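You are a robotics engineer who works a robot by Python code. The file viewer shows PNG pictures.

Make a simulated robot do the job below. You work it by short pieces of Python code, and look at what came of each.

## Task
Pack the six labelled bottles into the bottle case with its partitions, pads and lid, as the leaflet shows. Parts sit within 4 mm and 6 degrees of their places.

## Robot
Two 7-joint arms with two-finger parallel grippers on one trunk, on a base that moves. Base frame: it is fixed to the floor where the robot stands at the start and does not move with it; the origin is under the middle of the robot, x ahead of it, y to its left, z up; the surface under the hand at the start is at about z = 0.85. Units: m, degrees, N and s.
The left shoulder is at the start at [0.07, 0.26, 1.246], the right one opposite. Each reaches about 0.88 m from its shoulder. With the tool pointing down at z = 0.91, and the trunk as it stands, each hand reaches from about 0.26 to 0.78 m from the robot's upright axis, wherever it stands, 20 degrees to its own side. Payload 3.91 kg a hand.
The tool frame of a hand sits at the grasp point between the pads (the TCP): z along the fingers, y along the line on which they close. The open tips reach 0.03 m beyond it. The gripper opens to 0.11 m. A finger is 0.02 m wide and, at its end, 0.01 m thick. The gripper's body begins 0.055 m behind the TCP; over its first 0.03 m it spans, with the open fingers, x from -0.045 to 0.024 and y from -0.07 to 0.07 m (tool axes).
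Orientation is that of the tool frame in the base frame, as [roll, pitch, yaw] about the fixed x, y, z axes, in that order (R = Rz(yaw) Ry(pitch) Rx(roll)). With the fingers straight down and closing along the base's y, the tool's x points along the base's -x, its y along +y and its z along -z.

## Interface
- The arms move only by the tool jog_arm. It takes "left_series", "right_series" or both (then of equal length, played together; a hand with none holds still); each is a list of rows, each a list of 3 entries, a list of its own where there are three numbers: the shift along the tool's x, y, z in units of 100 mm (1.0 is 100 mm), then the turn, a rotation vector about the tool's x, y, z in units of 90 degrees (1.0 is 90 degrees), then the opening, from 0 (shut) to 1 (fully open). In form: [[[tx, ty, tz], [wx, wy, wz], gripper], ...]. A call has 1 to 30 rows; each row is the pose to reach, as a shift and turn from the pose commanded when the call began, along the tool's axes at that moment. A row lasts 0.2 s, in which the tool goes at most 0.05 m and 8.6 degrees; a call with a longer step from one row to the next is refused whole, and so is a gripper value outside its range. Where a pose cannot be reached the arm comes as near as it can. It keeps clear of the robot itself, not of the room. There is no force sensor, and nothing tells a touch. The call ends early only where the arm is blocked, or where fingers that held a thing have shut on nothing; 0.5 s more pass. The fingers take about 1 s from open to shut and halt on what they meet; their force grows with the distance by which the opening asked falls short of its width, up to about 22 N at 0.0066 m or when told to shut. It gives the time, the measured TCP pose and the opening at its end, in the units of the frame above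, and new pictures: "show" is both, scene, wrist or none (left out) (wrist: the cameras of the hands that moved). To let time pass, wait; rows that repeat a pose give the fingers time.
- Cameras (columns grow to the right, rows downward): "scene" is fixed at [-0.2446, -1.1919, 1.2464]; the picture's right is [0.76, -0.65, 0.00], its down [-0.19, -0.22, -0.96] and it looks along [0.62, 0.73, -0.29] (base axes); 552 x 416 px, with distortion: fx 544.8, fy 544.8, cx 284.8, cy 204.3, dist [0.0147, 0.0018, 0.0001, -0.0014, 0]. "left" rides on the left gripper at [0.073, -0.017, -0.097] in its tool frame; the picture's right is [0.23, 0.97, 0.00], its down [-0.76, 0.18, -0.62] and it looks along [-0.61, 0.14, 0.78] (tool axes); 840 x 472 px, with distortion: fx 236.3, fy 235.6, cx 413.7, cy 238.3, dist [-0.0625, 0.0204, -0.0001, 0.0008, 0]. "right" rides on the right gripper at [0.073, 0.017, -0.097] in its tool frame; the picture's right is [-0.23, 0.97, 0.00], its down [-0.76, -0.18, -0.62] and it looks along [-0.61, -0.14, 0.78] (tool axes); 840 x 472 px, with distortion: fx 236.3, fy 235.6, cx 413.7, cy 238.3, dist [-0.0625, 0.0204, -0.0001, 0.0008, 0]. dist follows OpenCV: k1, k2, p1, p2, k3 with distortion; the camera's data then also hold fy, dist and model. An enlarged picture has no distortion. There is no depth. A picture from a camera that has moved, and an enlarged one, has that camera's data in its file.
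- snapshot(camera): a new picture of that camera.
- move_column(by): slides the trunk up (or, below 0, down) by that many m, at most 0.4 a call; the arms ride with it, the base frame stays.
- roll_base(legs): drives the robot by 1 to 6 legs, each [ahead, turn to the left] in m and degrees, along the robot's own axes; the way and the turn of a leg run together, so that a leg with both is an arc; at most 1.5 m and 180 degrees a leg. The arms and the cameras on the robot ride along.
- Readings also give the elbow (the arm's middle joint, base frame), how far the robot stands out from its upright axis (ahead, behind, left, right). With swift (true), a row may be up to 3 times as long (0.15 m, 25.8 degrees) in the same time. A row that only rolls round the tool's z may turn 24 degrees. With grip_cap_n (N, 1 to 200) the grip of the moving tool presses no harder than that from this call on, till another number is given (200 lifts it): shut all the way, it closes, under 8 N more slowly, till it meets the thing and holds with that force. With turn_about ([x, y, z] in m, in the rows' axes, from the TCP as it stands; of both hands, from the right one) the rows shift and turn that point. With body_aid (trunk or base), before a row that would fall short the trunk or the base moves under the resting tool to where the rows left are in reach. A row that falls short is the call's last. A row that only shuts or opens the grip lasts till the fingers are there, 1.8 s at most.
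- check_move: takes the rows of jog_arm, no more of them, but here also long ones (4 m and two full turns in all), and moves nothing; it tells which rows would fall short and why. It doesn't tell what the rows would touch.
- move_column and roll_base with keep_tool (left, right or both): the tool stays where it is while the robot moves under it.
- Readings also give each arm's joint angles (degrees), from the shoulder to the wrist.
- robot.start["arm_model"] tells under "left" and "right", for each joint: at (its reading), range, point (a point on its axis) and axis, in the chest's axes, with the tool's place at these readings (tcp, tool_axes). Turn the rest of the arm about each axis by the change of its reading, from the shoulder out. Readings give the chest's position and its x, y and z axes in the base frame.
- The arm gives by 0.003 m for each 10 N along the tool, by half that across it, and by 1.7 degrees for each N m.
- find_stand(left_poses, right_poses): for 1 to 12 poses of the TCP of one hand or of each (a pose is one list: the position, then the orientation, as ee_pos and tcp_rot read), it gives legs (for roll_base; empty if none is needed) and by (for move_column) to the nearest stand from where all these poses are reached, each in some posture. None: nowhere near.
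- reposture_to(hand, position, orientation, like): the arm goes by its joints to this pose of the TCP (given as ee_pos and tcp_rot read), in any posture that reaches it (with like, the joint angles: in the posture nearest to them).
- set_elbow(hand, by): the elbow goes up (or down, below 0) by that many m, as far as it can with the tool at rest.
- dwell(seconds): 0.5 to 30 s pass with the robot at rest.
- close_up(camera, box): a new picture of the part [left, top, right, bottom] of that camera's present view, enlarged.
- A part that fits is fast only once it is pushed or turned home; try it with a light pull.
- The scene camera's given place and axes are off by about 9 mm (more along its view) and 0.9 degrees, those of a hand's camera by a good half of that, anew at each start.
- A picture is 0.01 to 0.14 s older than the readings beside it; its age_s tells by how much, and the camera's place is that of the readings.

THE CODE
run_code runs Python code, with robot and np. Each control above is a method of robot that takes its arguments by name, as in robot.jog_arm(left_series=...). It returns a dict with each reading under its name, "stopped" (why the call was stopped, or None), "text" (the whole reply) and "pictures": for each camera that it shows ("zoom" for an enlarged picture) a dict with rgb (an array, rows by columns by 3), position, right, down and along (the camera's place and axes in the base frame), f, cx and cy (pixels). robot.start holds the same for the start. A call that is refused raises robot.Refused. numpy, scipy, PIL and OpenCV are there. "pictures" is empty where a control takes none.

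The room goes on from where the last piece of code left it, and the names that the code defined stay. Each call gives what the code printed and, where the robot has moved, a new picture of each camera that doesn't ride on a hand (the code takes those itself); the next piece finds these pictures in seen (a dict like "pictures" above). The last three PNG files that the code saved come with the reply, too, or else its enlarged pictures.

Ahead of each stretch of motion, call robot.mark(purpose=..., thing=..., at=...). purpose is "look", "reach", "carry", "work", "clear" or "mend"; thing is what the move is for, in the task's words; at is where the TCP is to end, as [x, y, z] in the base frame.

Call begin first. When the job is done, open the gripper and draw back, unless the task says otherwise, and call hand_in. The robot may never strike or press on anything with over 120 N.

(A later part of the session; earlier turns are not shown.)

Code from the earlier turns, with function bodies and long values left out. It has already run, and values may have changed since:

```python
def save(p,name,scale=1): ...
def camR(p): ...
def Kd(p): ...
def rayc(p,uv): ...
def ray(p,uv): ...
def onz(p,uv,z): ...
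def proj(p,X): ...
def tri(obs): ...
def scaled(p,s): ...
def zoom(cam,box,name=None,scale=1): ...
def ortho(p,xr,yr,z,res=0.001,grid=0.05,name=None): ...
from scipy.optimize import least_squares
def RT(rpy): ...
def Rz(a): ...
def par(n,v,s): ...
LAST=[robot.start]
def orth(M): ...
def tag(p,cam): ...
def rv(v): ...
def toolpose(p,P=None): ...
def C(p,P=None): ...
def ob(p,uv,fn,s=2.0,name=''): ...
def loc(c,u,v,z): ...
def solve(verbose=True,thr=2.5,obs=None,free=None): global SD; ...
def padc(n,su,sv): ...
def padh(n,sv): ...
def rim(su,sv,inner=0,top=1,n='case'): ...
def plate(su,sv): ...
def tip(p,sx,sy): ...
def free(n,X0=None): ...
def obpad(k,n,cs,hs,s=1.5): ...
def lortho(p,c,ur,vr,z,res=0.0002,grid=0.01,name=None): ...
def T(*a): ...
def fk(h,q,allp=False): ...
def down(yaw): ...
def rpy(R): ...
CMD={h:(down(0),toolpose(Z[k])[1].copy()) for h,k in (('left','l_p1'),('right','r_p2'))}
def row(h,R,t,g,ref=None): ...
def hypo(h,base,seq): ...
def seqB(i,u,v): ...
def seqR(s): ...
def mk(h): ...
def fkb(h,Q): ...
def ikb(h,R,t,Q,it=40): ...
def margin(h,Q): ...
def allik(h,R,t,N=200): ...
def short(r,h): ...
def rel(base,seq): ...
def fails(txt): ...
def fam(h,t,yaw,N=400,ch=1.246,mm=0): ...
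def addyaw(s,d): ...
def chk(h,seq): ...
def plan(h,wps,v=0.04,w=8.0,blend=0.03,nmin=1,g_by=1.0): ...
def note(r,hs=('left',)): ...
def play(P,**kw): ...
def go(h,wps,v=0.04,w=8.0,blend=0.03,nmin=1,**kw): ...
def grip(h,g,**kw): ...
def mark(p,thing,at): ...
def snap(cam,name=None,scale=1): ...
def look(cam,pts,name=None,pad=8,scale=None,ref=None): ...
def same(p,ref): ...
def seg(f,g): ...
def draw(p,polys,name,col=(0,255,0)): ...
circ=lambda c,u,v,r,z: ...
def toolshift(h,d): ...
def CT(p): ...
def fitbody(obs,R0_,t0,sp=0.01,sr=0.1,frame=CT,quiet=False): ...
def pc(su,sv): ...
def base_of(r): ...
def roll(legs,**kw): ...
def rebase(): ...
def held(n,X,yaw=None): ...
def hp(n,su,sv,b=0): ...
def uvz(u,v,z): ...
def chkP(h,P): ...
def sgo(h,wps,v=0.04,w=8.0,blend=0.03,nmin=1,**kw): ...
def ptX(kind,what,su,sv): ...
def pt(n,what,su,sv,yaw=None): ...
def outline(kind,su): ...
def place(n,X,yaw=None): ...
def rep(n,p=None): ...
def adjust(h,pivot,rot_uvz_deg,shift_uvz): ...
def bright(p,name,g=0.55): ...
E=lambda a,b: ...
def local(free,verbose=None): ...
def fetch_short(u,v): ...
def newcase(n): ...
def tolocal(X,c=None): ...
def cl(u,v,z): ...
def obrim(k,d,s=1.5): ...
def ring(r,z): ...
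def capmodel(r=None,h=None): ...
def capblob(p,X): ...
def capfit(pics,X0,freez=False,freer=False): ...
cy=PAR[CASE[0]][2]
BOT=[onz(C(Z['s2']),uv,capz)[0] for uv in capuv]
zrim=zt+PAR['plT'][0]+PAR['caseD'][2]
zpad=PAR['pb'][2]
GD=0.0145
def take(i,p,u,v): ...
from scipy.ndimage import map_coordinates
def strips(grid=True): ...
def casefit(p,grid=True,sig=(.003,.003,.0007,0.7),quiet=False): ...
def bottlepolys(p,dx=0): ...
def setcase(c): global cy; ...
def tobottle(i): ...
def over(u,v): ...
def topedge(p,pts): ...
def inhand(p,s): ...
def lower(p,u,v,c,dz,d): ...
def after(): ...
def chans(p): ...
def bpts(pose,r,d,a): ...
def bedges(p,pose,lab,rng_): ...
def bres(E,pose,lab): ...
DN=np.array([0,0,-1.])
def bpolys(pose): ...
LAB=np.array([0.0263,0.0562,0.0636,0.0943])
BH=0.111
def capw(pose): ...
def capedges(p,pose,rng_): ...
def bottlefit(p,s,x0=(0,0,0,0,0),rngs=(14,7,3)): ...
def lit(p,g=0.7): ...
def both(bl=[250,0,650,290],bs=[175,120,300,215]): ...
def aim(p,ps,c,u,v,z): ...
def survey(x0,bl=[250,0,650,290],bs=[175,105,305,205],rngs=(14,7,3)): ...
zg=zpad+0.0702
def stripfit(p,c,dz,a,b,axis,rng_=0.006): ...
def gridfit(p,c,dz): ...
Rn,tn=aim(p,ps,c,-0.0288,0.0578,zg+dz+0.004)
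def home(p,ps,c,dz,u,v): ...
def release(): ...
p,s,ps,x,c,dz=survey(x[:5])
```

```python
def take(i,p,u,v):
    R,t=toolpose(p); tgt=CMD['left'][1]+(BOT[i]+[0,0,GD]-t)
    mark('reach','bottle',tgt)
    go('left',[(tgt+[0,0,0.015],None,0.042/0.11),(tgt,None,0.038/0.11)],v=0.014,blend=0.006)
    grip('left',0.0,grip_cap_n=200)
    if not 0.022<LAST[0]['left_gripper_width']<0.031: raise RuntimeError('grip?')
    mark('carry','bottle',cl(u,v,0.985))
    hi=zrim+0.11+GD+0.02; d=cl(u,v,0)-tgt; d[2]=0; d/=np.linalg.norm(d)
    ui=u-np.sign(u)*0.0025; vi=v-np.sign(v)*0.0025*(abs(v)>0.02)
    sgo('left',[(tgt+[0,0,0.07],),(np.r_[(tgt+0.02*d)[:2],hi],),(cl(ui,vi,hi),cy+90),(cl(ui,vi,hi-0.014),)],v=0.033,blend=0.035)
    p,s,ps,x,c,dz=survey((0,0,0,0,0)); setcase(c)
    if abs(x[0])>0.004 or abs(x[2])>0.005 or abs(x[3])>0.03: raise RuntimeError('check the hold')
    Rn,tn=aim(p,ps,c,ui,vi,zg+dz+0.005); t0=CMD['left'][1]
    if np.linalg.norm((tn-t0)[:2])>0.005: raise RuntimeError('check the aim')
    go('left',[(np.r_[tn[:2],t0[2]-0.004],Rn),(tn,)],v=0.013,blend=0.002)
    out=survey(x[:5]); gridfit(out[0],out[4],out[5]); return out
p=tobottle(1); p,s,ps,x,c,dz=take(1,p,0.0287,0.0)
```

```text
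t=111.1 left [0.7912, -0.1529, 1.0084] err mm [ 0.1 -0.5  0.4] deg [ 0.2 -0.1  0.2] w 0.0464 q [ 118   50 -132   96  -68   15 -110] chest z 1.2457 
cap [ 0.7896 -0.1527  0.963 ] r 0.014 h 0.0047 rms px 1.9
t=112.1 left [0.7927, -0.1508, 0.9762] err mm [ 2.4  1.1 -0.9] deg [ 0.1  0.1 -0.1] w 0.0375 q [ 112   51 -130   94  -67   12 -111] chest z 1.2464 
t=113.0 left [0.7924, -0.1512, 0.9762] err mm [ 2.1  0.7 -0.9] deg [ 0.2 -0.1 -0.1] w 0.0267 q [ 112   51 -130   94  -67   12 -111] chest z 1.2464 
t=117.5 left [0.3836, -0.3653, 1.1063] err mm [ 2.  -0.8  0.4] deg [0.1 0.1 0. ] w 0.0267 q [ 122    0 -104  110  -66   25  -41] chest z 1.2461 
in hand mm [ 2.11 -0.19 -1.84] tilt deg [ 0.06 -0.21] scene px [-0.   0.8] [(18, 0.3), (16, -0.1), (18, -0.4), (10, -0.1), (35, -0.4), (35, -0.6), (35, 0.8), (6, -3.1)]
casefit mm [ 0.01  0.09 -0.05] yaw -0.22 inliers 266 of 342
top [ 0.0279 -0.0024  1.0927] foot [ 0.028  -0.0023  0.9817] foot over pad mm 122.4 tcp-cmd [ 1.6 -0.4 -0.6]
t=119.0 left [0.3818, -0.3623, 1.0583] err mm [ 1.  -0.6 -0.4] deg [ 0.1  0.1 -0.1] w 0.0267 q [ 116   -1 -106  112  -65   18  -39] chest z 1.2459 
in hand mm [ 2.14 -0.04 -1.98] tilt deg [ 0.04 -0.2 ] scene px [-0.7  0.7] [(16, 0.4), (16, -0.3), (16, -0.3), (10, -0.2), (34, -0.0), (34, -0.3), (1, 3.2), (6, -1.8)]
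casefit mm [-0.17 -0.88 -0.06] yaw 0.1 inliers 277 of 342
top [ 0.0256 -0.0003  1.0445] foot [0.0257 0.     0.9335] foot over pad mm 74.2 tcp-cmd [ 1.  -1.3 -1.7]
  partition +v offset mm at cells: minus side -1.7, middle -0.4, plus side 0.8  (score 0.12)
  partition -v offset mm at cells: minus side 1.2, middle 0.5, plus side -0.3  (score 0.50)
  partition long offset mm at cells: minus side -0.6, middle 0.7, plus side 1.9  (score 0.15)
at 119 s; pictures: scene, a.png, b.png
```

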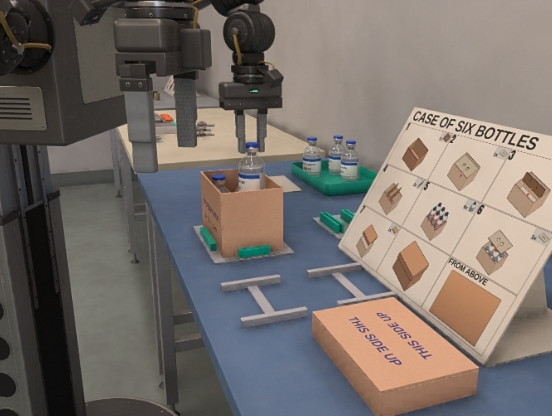

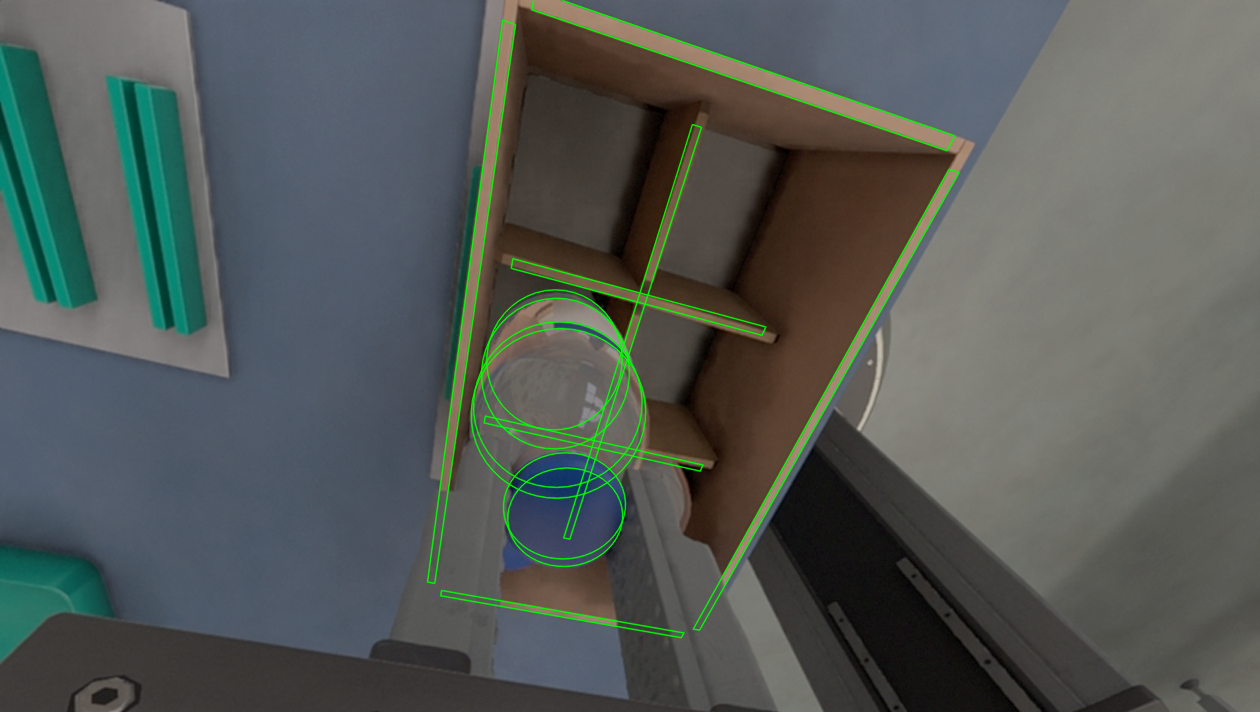

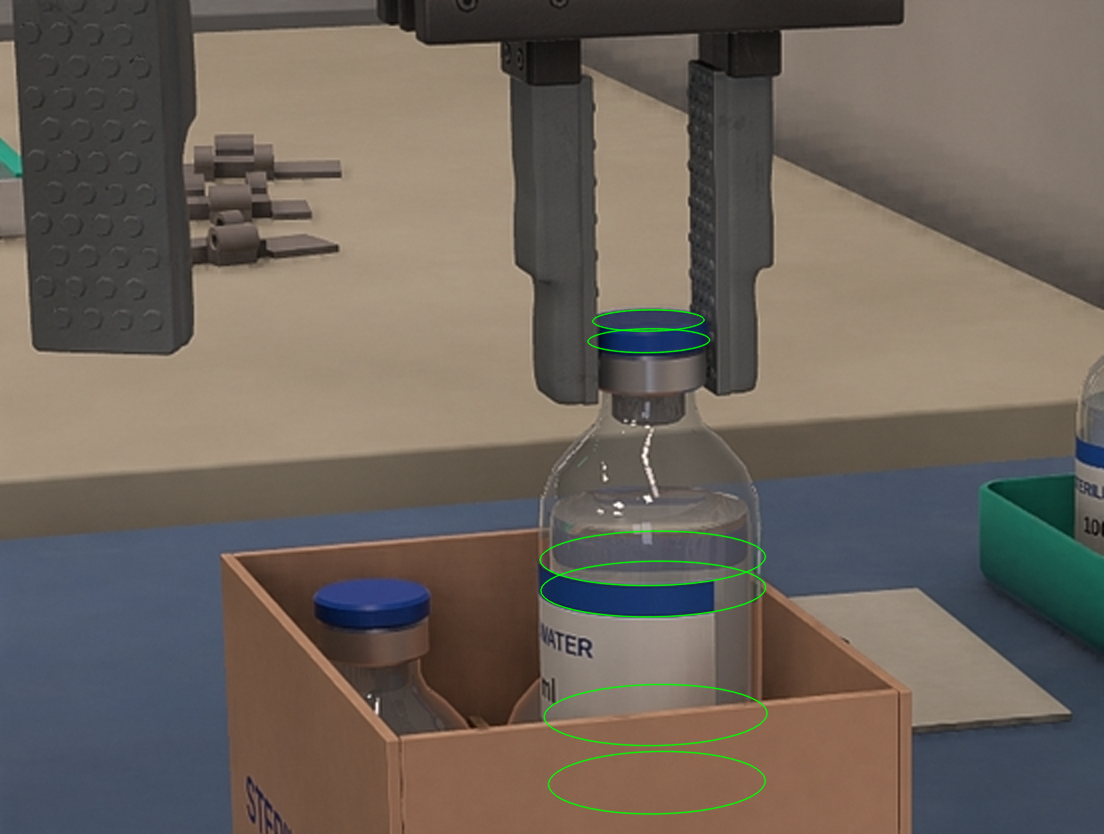

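```python
def enter(p,ps,x,c,dz,u,v):
    setcase(c); h=(ps[0]+BH*ps[1])[2]-zg-dz
    Rn,tn=aim(p,ps,c,u,v,zg+dz); assert np.linalg.norm((tn-CMD['left'][1])[:2])<0.008 and 0.001<h<0.01
    play({'left':[(Rn,tn+[0,0,z],0.0) for z in (h-0.0005,0.002,0.0,-0.003)]})
    out=survey(x[:5]); gridfit(out[0],out[4],out[5]); return out
def finish(out,x_old,u,v):
    p,s,ps,x,c,dz=out; h=(ps[0]+BH*ps[1])[2]-zpad-dz
    if h>0.0683 or abs(x[2]-x_old[2])>0.0008 or abs(x[3]-x_old[3])>0.01: print('NOT SURE IT ENTERED'); return False
    home(p,ps,c,dz,u,v)
    p,s=both(bs=[175,105,305,205]); c,dz,polys=casefit(p); R,t=toolpose(p); top=t+R@[x[0],0,GD+x[2]]
    print('cap top',tolocal(top,c),'over pad',top[2]-zpad-dz); draw(lit(p),polys+bpolys((top,DN))[:2],'a.png'); draw(s,bpolys((top,DN))[:2],'b.png'); gridfit(p,c,dz); setcase(c)
    if top[2]-zpad-dz<0.113: release(); return True
BH=0.1105
out=enter(p,ps,x,c,dz,0.0297,0.0003); finish(out,x,0.0288,0.0005)
```

```text
t=120.1 left [0.3854, -0.3644, 1.0516] err mm [ 0.8 -1.6  0.4] deg [ 0.2  0.  -0.1] w 0.0267 q [ 115    0 -107  111  -65   18  -40] chest z 1.2459 
in hand mm [ 2.1  -0.   -1.93] tilt deg [ 0.06 -0.19] scene px [-0.7  3.2] [(16, 0.3), (16, -0.2), (15, -0.4), (9, -0.5), (19, -0.3), (13, -0.3), (6, -1.1)]
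casefit mm [ 0.73 -0.01  0.83] yaw -0.08 inliers 267 of 348
top [0.0285 0.0005 1.0389] foot [0.0286 0.0008 0.9284] foot over pad mm 68.2 tcp-cmd [ 0.7 -0.9  0.2]
  partition +v offset mm at cells: minus side -1.2, middle 1.0, plus side 3.2  (score 0.14)
  partition -v offset mm at cells: minus side 1.0, middle 0.4, plus side -0.3  (score 0.50)
  partition long offset mm at cells: minus side -0.7, middle 0.2, plus side 1.0  (score 0.19)
t=122.0 left [0.3851, -0.3628, 0.984] err mm [0.4 0.3 1. ] deg [ 0.1 -0.  -0.1] w 0.0267 q [ 108   -2 -112  110  -62    9  -41] chest z 1.2462 
casefit mm [-0.27  0.97  0.24] yaw 0.01 inliers 160 of 215
cap top [0.029  0.0012 0.9709] over pad 0.11134347392521714
  partition +v offset mm at cells: minus side -1.5, middle 0.5, plus side 2.5  (score 0.09)
  partition -v offset mm at cells: minus side 0.9, middle 0.3, plus side -0.4  (score 0.42)
  partition long offset mm at cells: minus side -0.6, middle 0.4, plus side 1.4  (score 0.33)
t=122.6 left [0.3858, -0.3631, 0.9813] err mm [ 1.1  0.  -1.7] deg [ 0.2 -0.1 -0.1] w 0.0317 q [ 108   -3 -113  110  -62    9  -41] chest z 1.2462 
t=123.8 left [0.3871, -0.3635, 1.0254] err mm [ 2.4 -0.4  0.4] deg [ 0.2 -0.1 -0.1] w 0.0317 q [ 112   -1 -109  111  -64   14  -40] chest z 1.2462
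at 124 s; pictures: scene, a.png, b.png
```

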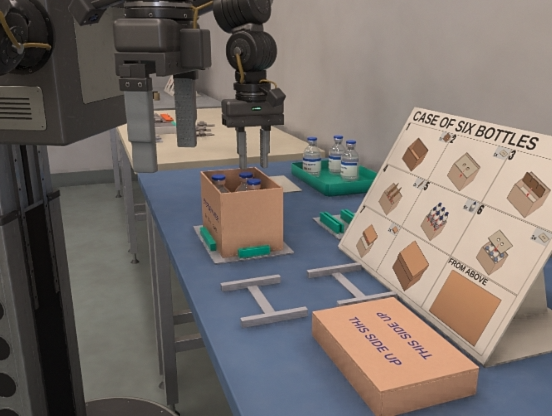

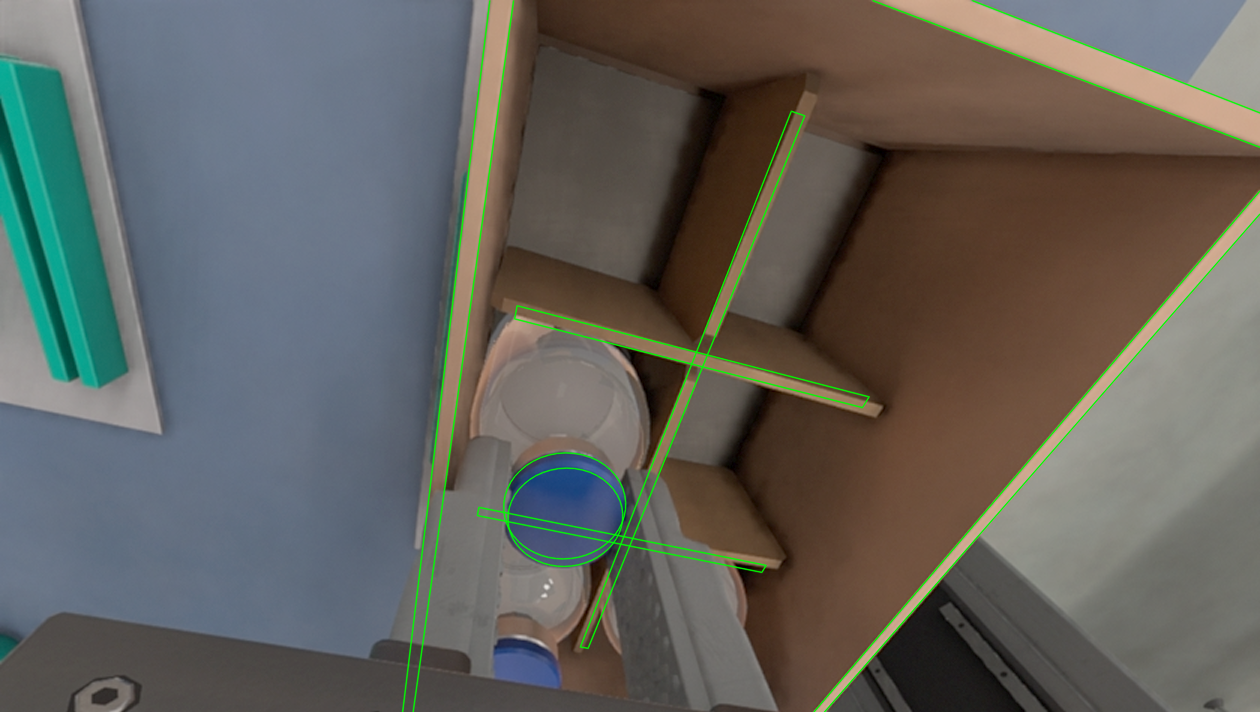

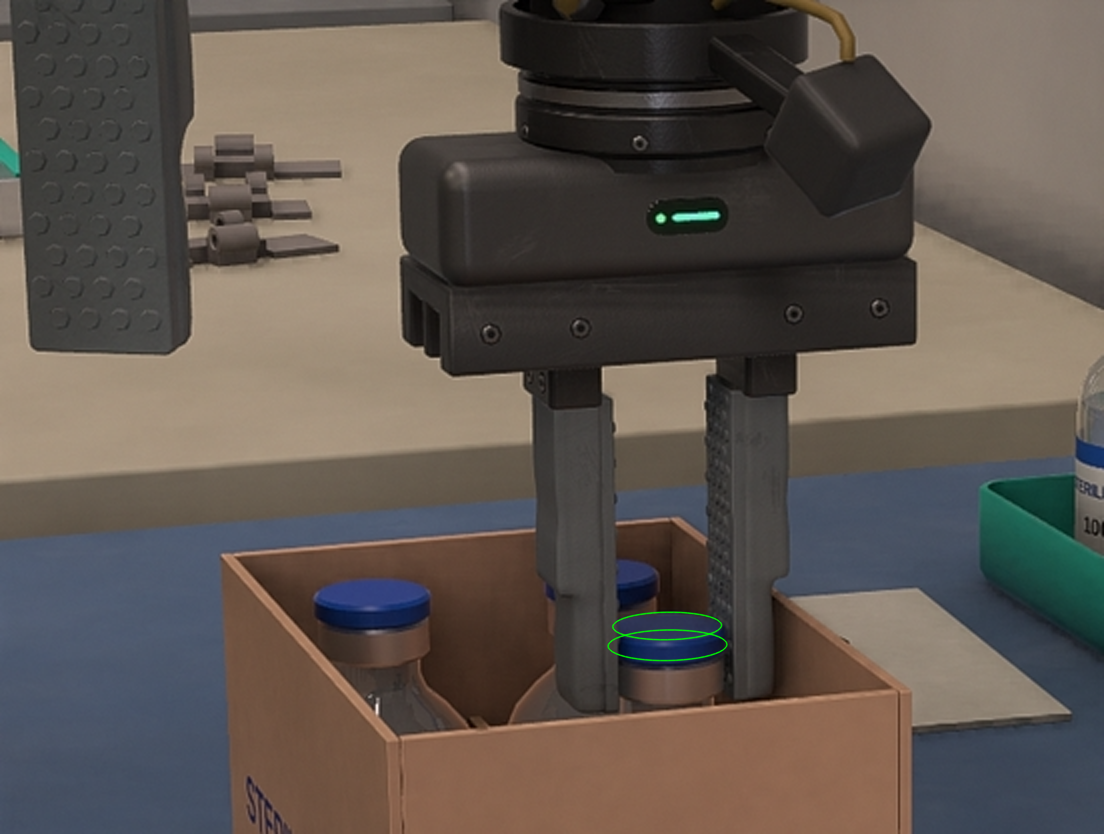

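```python
p=tag(zoom('left',[250,0,650,290],None,1.5),'left'); c,dz,polys=casefit(p); gridfit(p,c,dz); setcase(c); off=toolpose(p)[1]-CMD['left'][1]; off[2]=0; print(off)
mark('mend','short partitions',cl(-0.029,-0.018,0.947))
sgo('left',[(cl(-0.029,0,1.02)-off,cy+90,0.013/0.11),(cl(-0.029,0,0.947)-off,)],v=0.022,blend=0.012)
go('left',[(cl(-0.029,0.0175,0.947)-off,)],v=0.005)
go('left',[(cl(-0.029,-0.0178,0.947)-off,)],v=0.006)
p=tag(zoom('left',[200,0,650,290],None,1.5),'left'); c,dz,polys=casefit(p); gridfit(p,c,dz); draw(lit(p),polys,'a.png'); print(tolocal(toolpose(p)[1],c))
```

```text
casefit mm [ 0.09 -1.22 -0.01] yaw 0.02 inliers 251 of 344
  partition +v offset mm at cells: minus side -1.7, middle -0.6, plus side 0.4  (score 0.18)
  partition -v offset mm at cells: minus side 1.0, middle 0.3, plus side -0.5  (score 0.45)
  partition long offset mm at cells: minus side -0.8, middle 0.2, plus side 1.2  (score 0.40)
[ 0.0012 -0.001   0.    ]
t=126.0 left [0.3305, -0.3434, 0.9459] err mm [ 1.6  1.3 -1.1] deg [ 0.2 -0.1  0.1] w 0.0133 q [ 104  -10 -113  113  -62    3  -32] chest z 1.2463 
t=127.3 left [0.3348, -0.3288, 0.948] err mm [-0.4 -0.4  1. ] deg [ 0.2 -0.1  0.1] w 0.0133 q [ 104   -8 -113  116  -62    2  -30] chest z 1.2463 
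t=129.2 left [0.3226, -0.3601, 0.9472] err mm [0.2 1.2 0.2] deg [ 0.4 -0.1  0.1] w 0.0133 q [ 104  -11 -113  109  -62    5  -34] chest z 1.2464 
casefit mm [-0.92  0.77  0.14] yaw -0.25 inliers 179 of 223
  partition +v offset mm at cells: minus side -0.2, middle 0.3, plus side 0.7  (score 0.12)
  partition -v offset mm at cells: minus side -0.3, middle -0.2, plus side -0.2  (score 0.40)
  partition long offset mm at cells: minus side -0.3, middle 0.7, plus side 1.7  (score 0.31)
[-0.0296 -0.0179  0.9474]
at 129 s; pictures: scene, a.png
```

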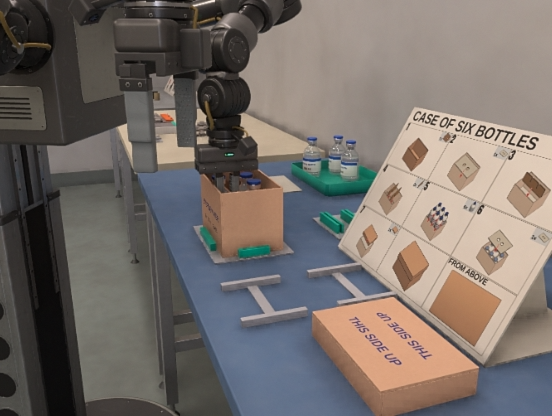

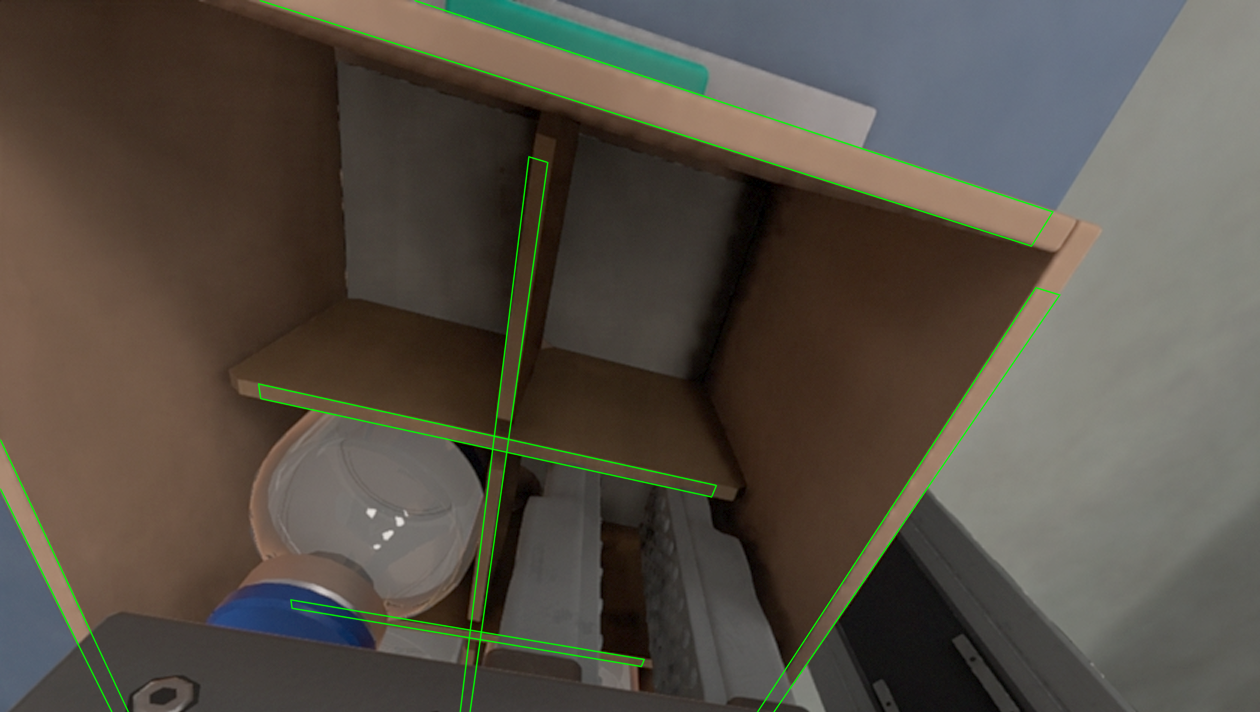

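```python
setcase(c)
mark('clear','short partitions',cl(-0.029,-0.012,1.02))
go('left',[(CMD['left'][1]+uvz(0,0.005,0.004),),(CMD['left'][1]+uvz(0,0.005,0.075),)],v=0.025,blend=0.003)
p=tobottle(4); p,s,ps,x,c,dz=take(4,p,-0.0287,0.0)
```

```text
t=130.6 left [0.3251, -0.3557, 1.0225] err mm [0.8 0.9 0.5] deg [ 0.3 -0.1  0.1] w 0.0133 q [ 112   -8 -106  113  -64   13  -31] chest z 1.2459 
t=134.6 left [0.8673, -0.1817, 1.0088] err mm [-0.3  0.2  0.8] deg [-0.2 -0.   0.1] w 0.0444 q [ 110   42 -130   68  -70   23 -127] chest z 1.2468 
cap [ 0.8671 -0.1818  0.963 ] r 0.014 h 0.0047 rms px 1.58
t=135.8 left [0.8674, -0.1816, 0.9763] err mm [ 0.4  0.4 -0.3] deg [-0.2  0.1  0.1] w 0.0388 q [ 106   42 -130   68  -67   22 -126] chest z 1.2468 
t=136.6 left [0.8673, -0.1816, 0.9762] err mm [ 0.3  0.4 -0.4] deg [-0.2  0.1  0.1] w 0.0266 q [ 106   42 -130   68  -67   22 -126] chest z 1.2468 
t=141.7 left [0.3333, -0.3464, 1.1063] err mm [ 1.1 -0.8  0.4] deg [-0.1  0.   0.1] w 0.0266 q [ 123   -4 -100  115  -65   24  -31] chest z 1.2459 
in hand mm [-0.3   0.09 -2.06] tilt deg [-0.    0.04] scene px [-0.2  2.5] [(24, 0.3), (15, -0.4), (19, -0.1), (9, -0.6), (9, -0.6), (6, -0.4), (9, 0.4), (5, -0.3)]
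casefit mm [0.38 0.33 0.91] yaw 0.21 inliers 306 of 367
top [-0.0258  0.0002  1.0932] foot [-0.026   0.0002  0.9827] foot over pad mm 122.4 tcp-cmd [ 0.9  0.2 -0.4]
t=143.1 left [0.3327, -0.3454, 1.059] err mm [1.  0.3 0.2] deg [0.  0.1 0. ] w 0.0266 q [ 117   -5 -103  116  -64   17  -30] chest z 1.2463 
in hand mm [ 0.41 -0.27 -3.7 ] tilt deg [-0.29  0.06] scene px [0. 0.] [(17, 0.5), (17, -0.1), (11, -0.6), (10, -0.4)]
casefit mm [ 0.61 -0.76  0.99] yaw -0.08 inliers 301 of 369
top [-0.0264  0.0002  1.0481] foot [-0.0264  0.0009  0.9376] foot over pad mm 77.2 tcp-cmd [1.  0.4 0.1]
  partition +v offset mm at cells: minus side 0.5, middle 0.5, plus side 0.4  (score 0.07)
  partition -v offset mm at cells: minus side -0.4, middle -0.4, plus side -0.4  (score 0.49)
  partition long offset mm at cells: minus side -0.3, middle 0.5, plus side 1.2  (score 0.27)
at 143 s; pictures: scene, a.png, b.png
```

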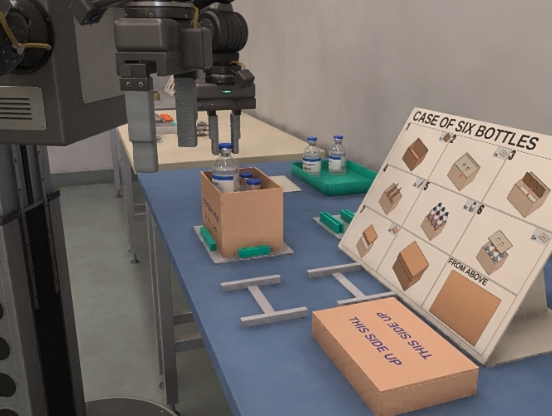

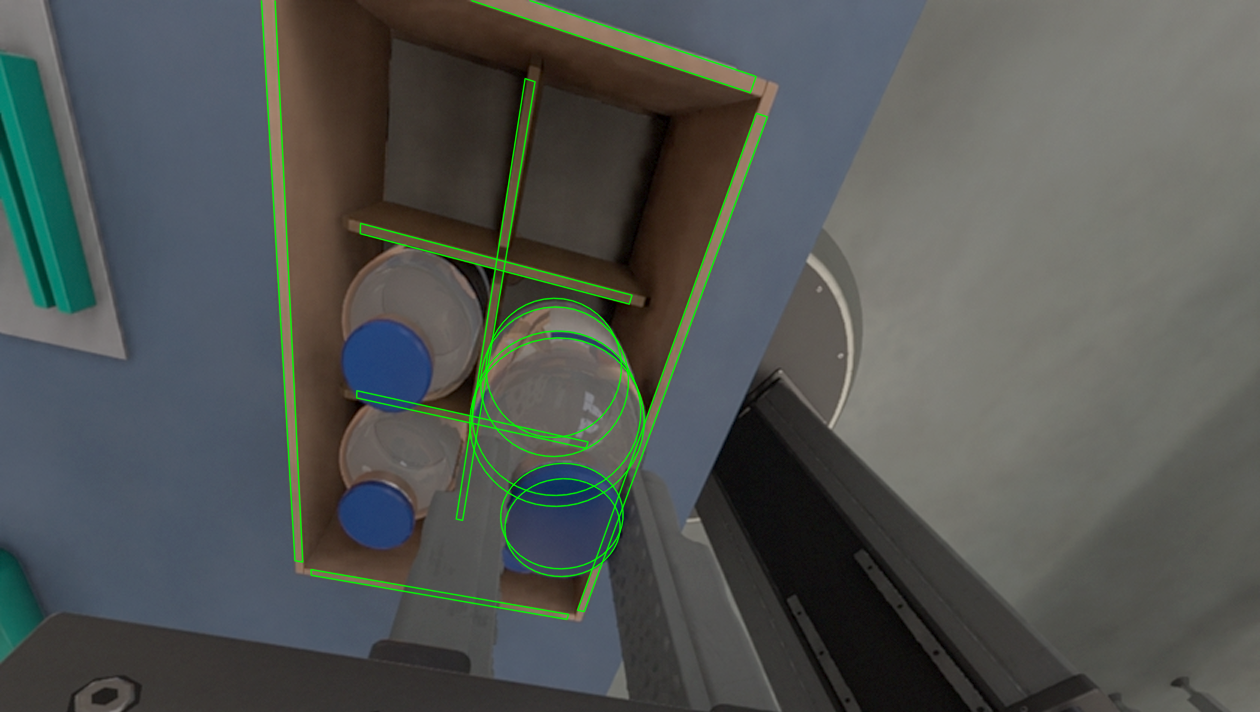

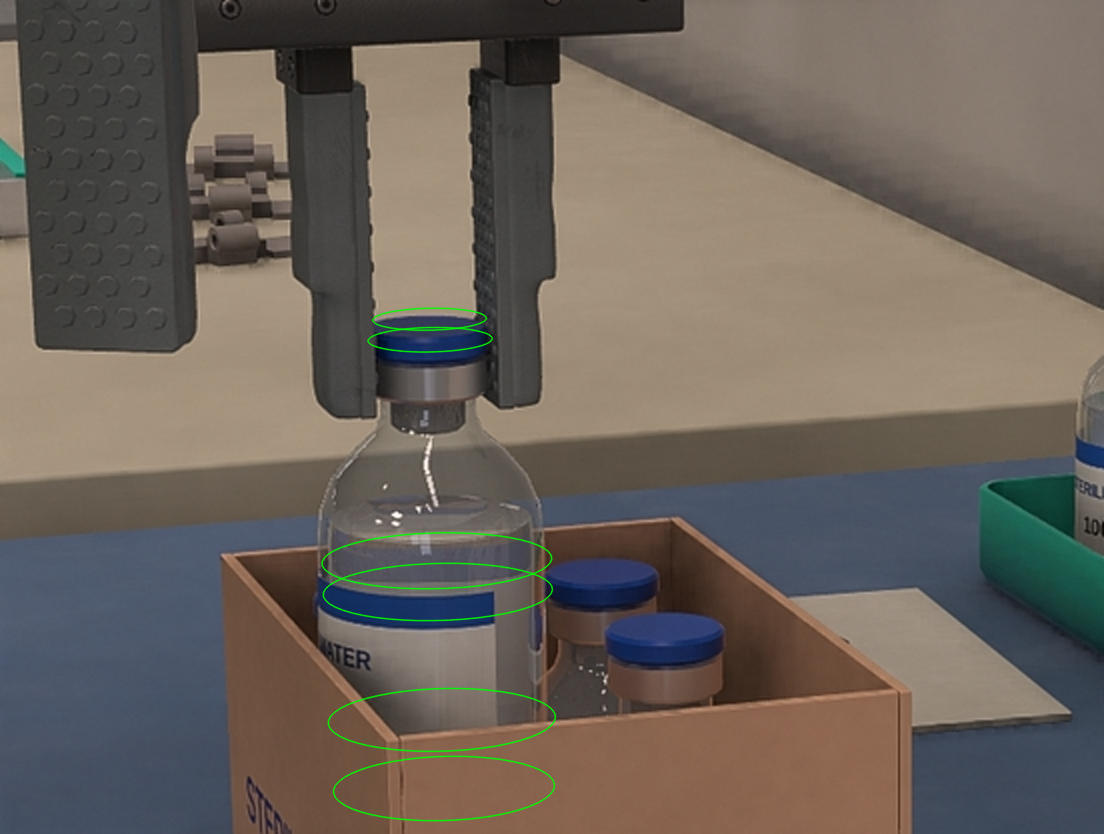

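```python
def bottlefit(p,s,x0=(0,0,0,0,0),rngs=(14,7,3)):
    R,t=toolpose(p); sg=np.array([.004,.0002,.005,0.05,0.003,2.5,2.0]); x0=np.r_[x0,0,0]; x0[1]=0; x0[4]=0; x0[6]=1.5; x=x0.copy(); chans(s)
    pose=lambda x:(t+R@[x[0],x[1],GD+x[2]],R@np.array([np.sin(x[3]),np.sin(x[4]),np.cos(x[3])]))
    for rg_ in rngs:
        s2=dict(s); s2['cx']=s['cx']+x[5]; s2['cy']=s['cy']+x[6]; sh0=x[5:7].copy()
        E=[(bedges(k,pose(x),LAB,rg_*(0.5 if k is p and rg_>5 else 1)),capedges(k,pose(x),rg_),k is s2) for k in (p,s2)]
        def res(y):
            x=x0+y*sg; ps=pose(x); o=[]
            for e,(q,ce),sc in E:
                sh=(x[5:7]-sh0)*sc
                o+=[0.6*(rr+ee[4]@sh) for rr,ee in zip(bres(e,ps,LAB),e)]
                uv=proj(q,capw(ps))+sh; o.append(np.array([(uv@n).max()-m for n,m in ce]))
            return o
        rob=lambda e,f:np.sign(e)*np.sqrt(2*f*f*(np.sqrt(1+(e/f)**2)-1))
        r=least_squares(lambda y:np.r_[rob(np.concatenate(res(y)),rg_/4),y*2],(x-x0)/sg); x=x0+r.x*sg
    print('in hand mm',np.round(x[:3]*1000,2),'tilt deg',np.round(np.degrees(x[3:5]),2),'scene px',np.round(x[5:],1),[(len(e),round(float(np.median(e)),1)) for e in res(r.x) if len(e)])
    return pose(x),x
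p,s,ps,x,c,dz=survey((-0.0003,0,-0.002,0,0))
```

```text
in hand mm [-0.44  0.03 -2.  ] tilt deg [0.18 0.03] scene px [-0.7  2.6] [(17, 0.3), (17, -0.1), (13, -1.5), (10, -0.9), (34, 0.0), (34, -0.1), (7, -1.4)]
casefit mm [ 0.56 -1.01  1.18] yaw -0.04 inliers 320 of 370
top [-0.0266  0.0014  1.0464] foot [-0.0266  0.0011  0.9359] foot over pad mm 75.3 tcp-cmd [1.  0.4 0.1]
at 143 s; pictures: a.png, b.png
```

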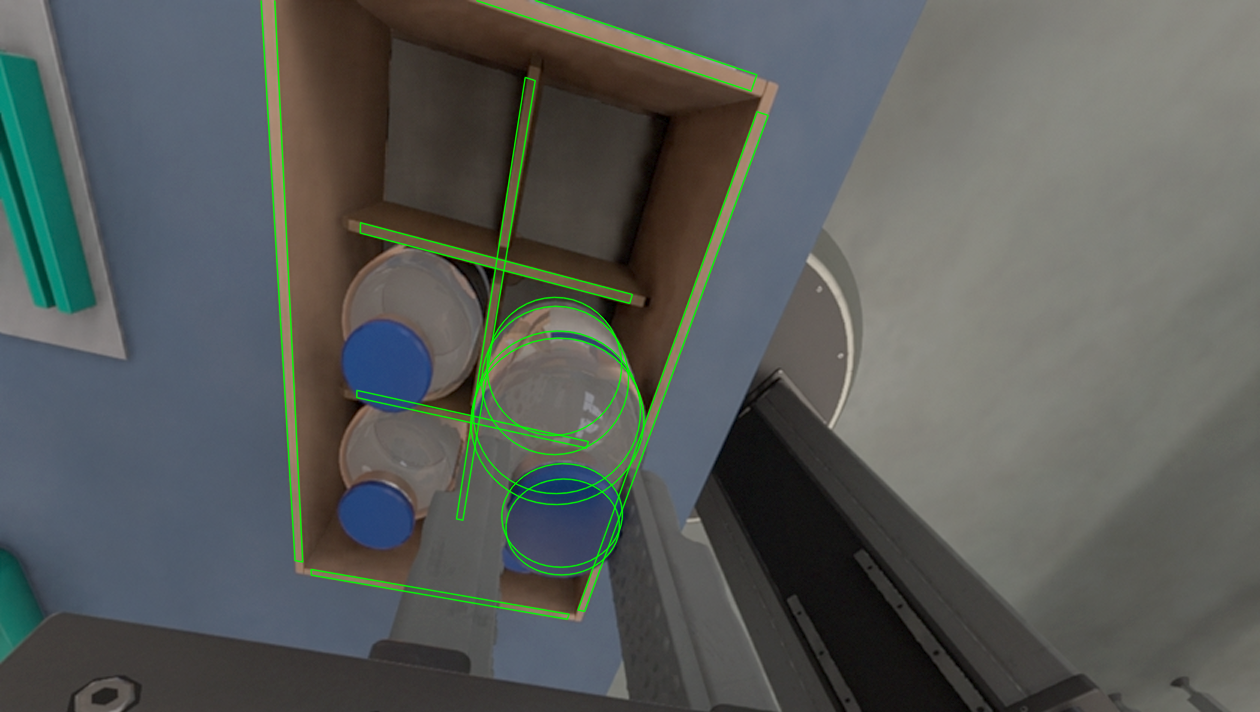

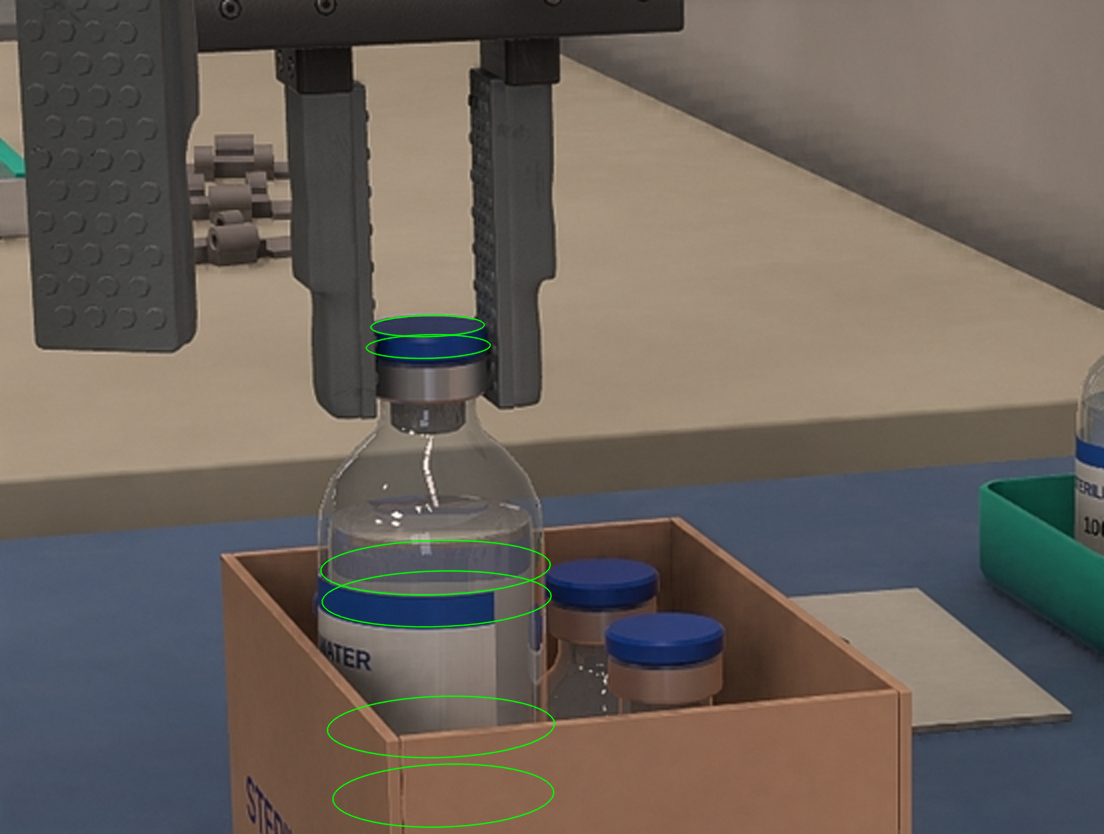

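```python
out=enter(p,ps,x,c,dz,-0.0291,0.0); print(finish(out,x,-0.0283,0.0))
```

```text
t=144.2 left [0.3294, -0.347, 1.05] err mm [ 0.5 -1.  -0.7] deg [-0.2  0.2  0. ] w 0.0266 q [ 116   -6 -104  116  -64   16  -30] chest z 1.2463 
in hand mm [ 0.15 -0.02 -3.38] tilt deg [-0.02  0.01] scene px [-0.8  1.3] [(17, 0.6), (17, 0.1), (11, -2.1), (9, -0.7), (36, 0.0), (34, -0.1), (8, -1.2)]
casefit mm [-0.19 -0.14 -0.36] yaw 0.0 inliers 289 of 351
top [-0.0294 -0.0017  1.0385] foot [-0.0294 -0.0017  0.928 ] foot over pad mm 69.0 tcp-cmd [ 0.4 -0.8 -1. ]
  partition +v offset mm at cells: minus side -3.0, middle -1.0, plus side 0.9  (score 0.07)
  partition -v offset mm at cells: minus side -0.5, middle -0.5, plus side -0.5  (score 0.48)
  partition long offset mm at cells: minus side -0.6, middle 0.8, plus side 2.1  (score 0.31)
NOT SURE IT ENTERED
False
at 144 s; pictures: scene, a.png, b.png
```

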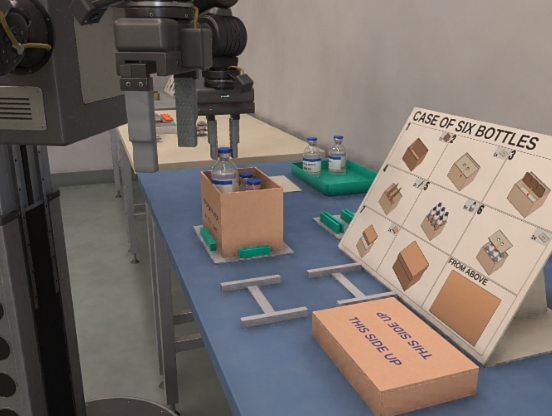

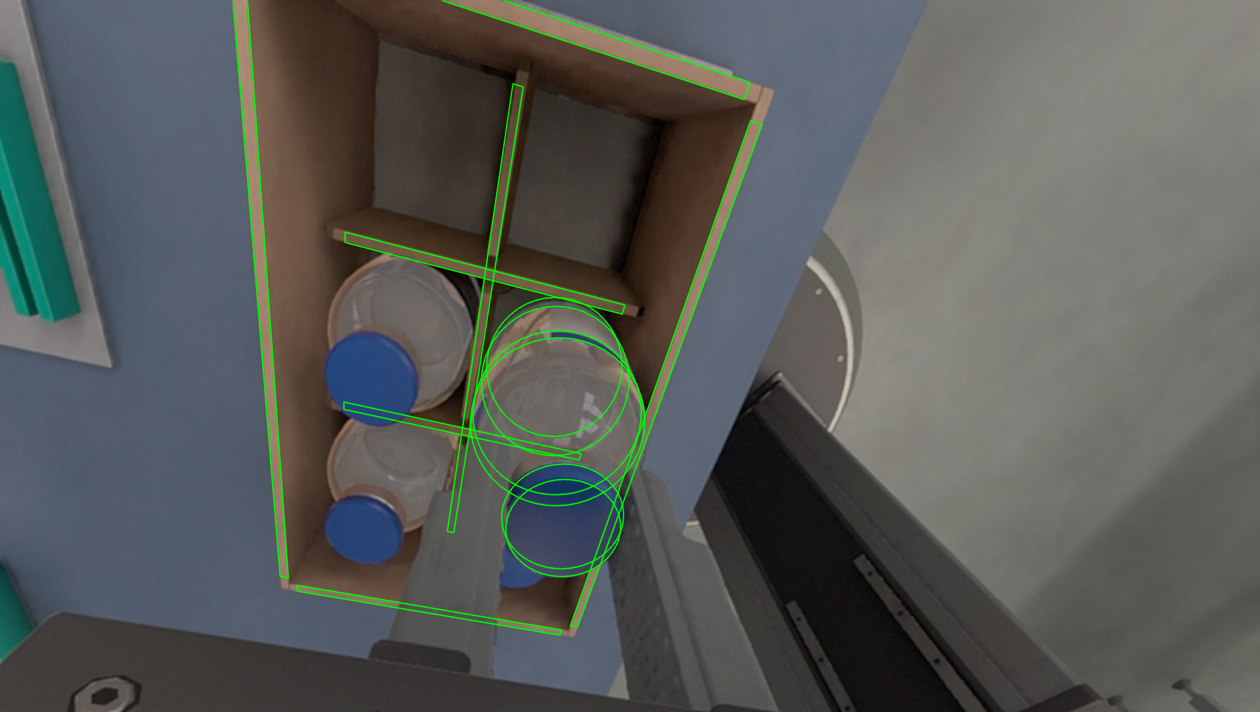

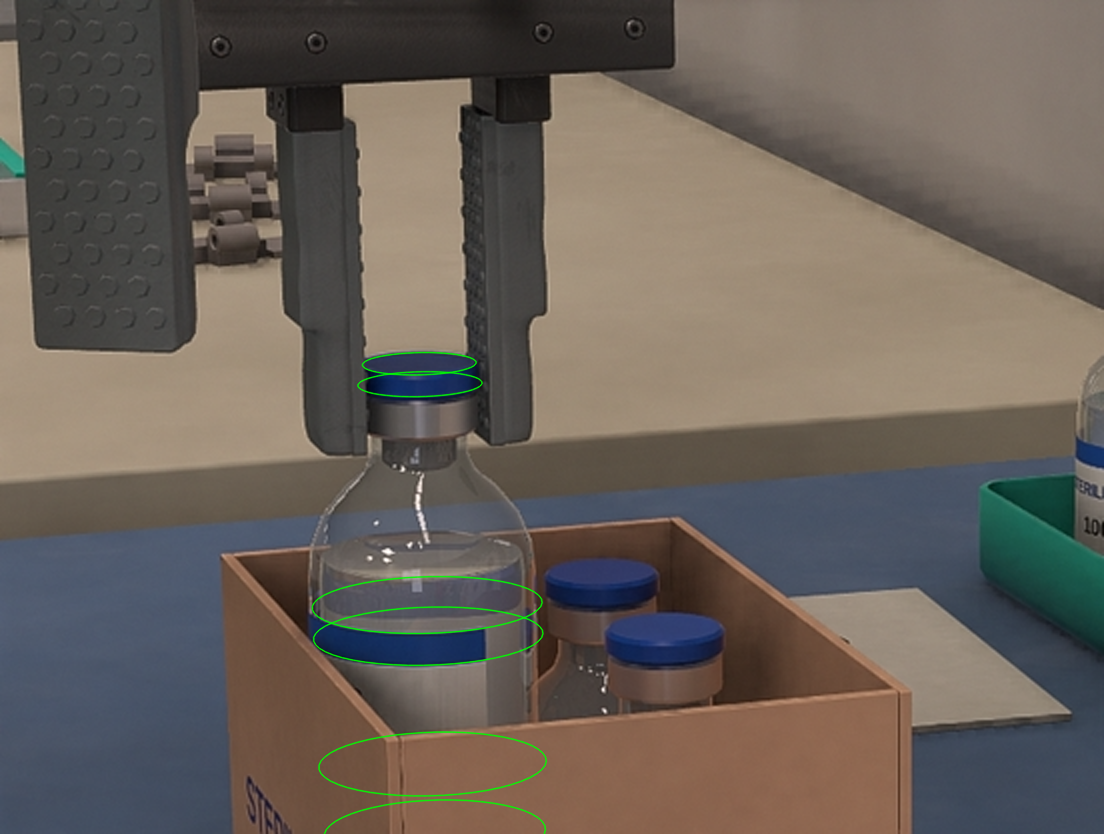

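```python
CAPHOME=0.9708
def finish(out,x_old,u,v):
    p,s,ps,x,c,dz=out; D=ps[0][2]-CAPHOME; print('to go',D)
    if D>0.0685 or abs(x[3]-x_old[3])>0.012: print('NOT SURE IT ENTERED'); return False
    setcase(c); e=loc(c,u,v,0)-(ps[0]+0.5*BH*ps[1]); e[2]=0; assert D>0.055 and np.linalg.norm(e)<0.004
    t0=CMD['left'][1].copy(); play({'left':[(CMD['left'][0],t0+e*min(1,f*8)-[0,0,D*f],0.0) for f in (0.05,0.18,0.38,0.6,0.78,0.9,0.97,1.0)]})
    p,s=both(bs=[175,105,305,205]); c,dz,polys=casefit(p); R,t=toolpose(p); top=t+R@[x[0],0,GD+(x[2]+x_old[2])/2]
    print('cap top',tolocal(top,c),'over pad',top[2]-zpad-dz); draw(lit(p),polys+bpolys((top,DN))[:2],'a.png'); draw(s,bpolys((top,DN))[:2],'b.png'); gridfit(p,c,dz); setcase(c)
    if top[2]-zpad-dz<0.113: release(); return True
print(finish(out,x,-0.0284,-0.0005))
```

```text
to go 0.06770554393276729
t=146.0 left [0.3311, -0.3452, 0.9831] err mm [0.8 0.1 0.2] deg [-0.1  0.2  0.1] w 0.0266 q [ 109   -8 -110  115  -61    8  -30] chest z 1.2462 
casefit mm [-0.11 -0.1   0.59] yaw 0.1 inliers 178 of 215
cap top [-0.0286  0.0004  0.9714] over pad 0.11144797351773342
  partition +v offset mm at cells: minus side -0.8, middle -0.1, plus side 0.5  (score 0.05)
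  partition -v offset mm at cells: minus side -0.2, middle -0.1, plus side -0.1  (score 0.38)
  partition long offset mm at cells: minus side -0.9, middle 0.4, plus side 1.7  (score 0.28)
t=146.9 left [0.331, -0.3449, 0.9828] err mm [ 0.7  0.4 -0.1] deg [-0.2  0.2  0.1] w 0.0318 q [ 109   -8 -110  115  -61    8  -30] chest z 1.2462 
t=148.1 left [0.3308, -0.3454, 1.0258] err mm [ 0.5 -0.1  0.8] deg [-0.3  0.1  0. ] w 0.0317 q [ 114   -7 -106  116  -63   13  -30] chest z 1.2462 
True
at 148 s; pictures: scene, a.png, b.png
```

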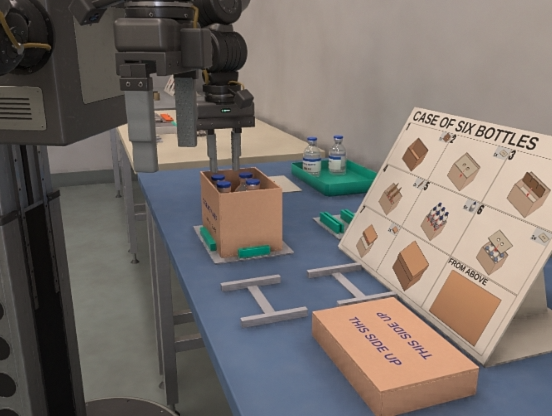

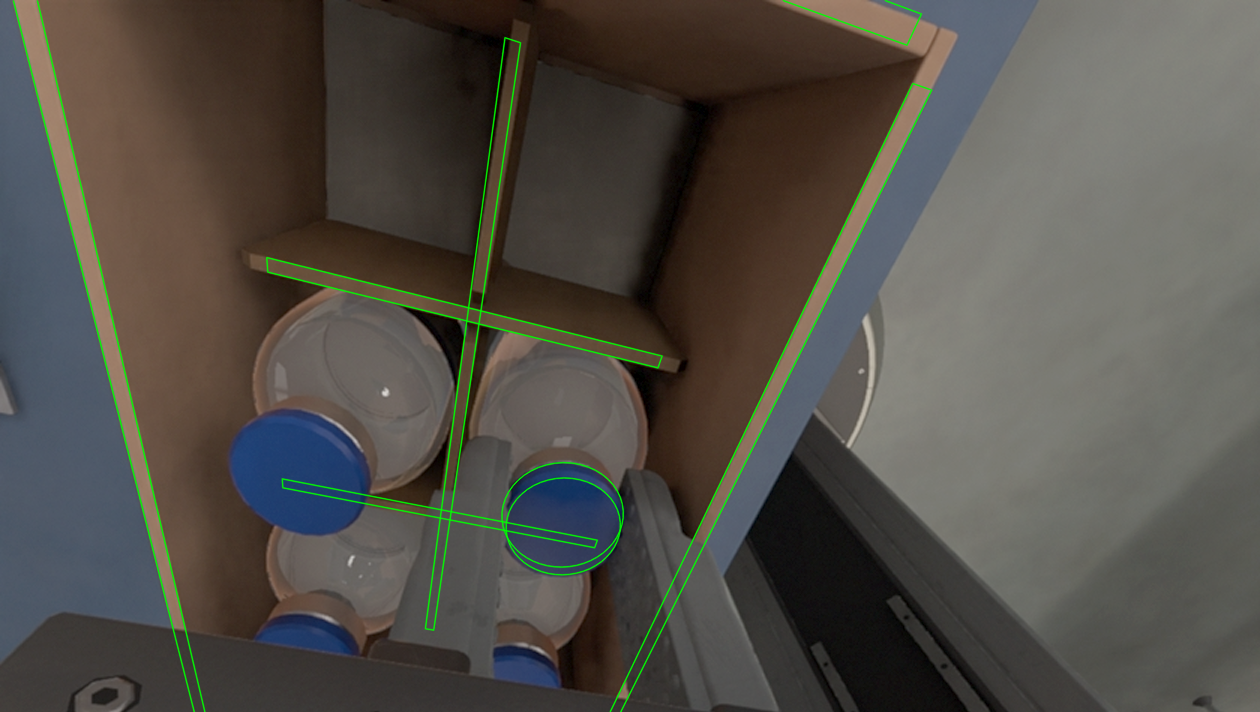

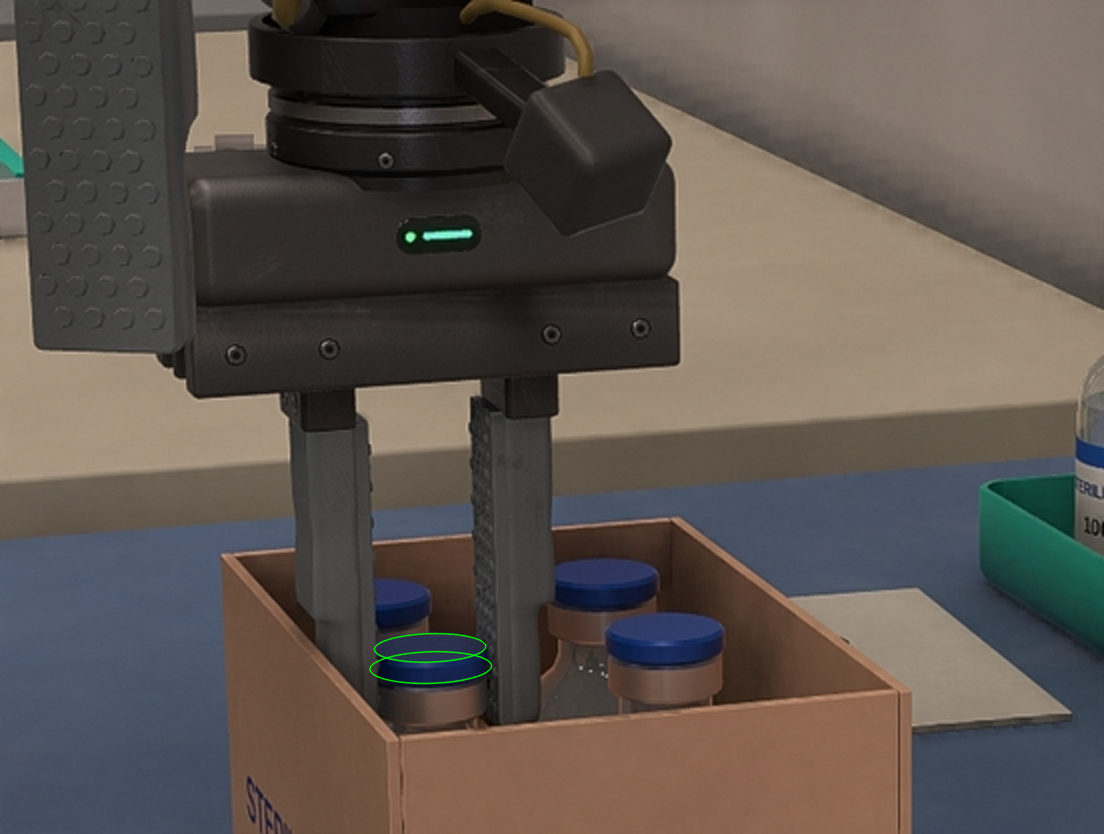

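```python
txt=chk('left',[(cl(-0.031,-0.06,1.12),cy+90),(cl(-0.031,-0.06,0.98),cy+90)]); print(txt)
if 'every' in txt:
    p=tobottle(0); p,s,ps,x,c,dz=take(0,p,-0.0287,-0.0575)
```

```text
every row is in reach
t=152.0 left [0.8224, -0.0747, 1.0077] err mm [ 1.4  0.3 -0.3] deg [ 0.3  0.1 -0.1] w 0.045 q [ 122   60 -136   94  -72   14 -122] chest z 1.2465 
cap [ 0.8185 -0.0761  0.963 ] r 0.014 h 0.0047 rms px 4.79
Traceback (most recent call last):
  File "code77", line 4, in <module>
    p=tobottle(0); p,s,ps,x,c,dz=take(0,p,-0.0287,-0.0575)
  File "code59", line 8, in tobottle
    if e>3 or np.linalg.norm(X-b)>0.008: save(p,'a.png'); raise RuntimeError('cap?')
                                                          ^^^^^^^^^^^^^^^^^^^^^^^^^^
RuntimeError: cap?
at 152 s; pictures: scene, a.png
```

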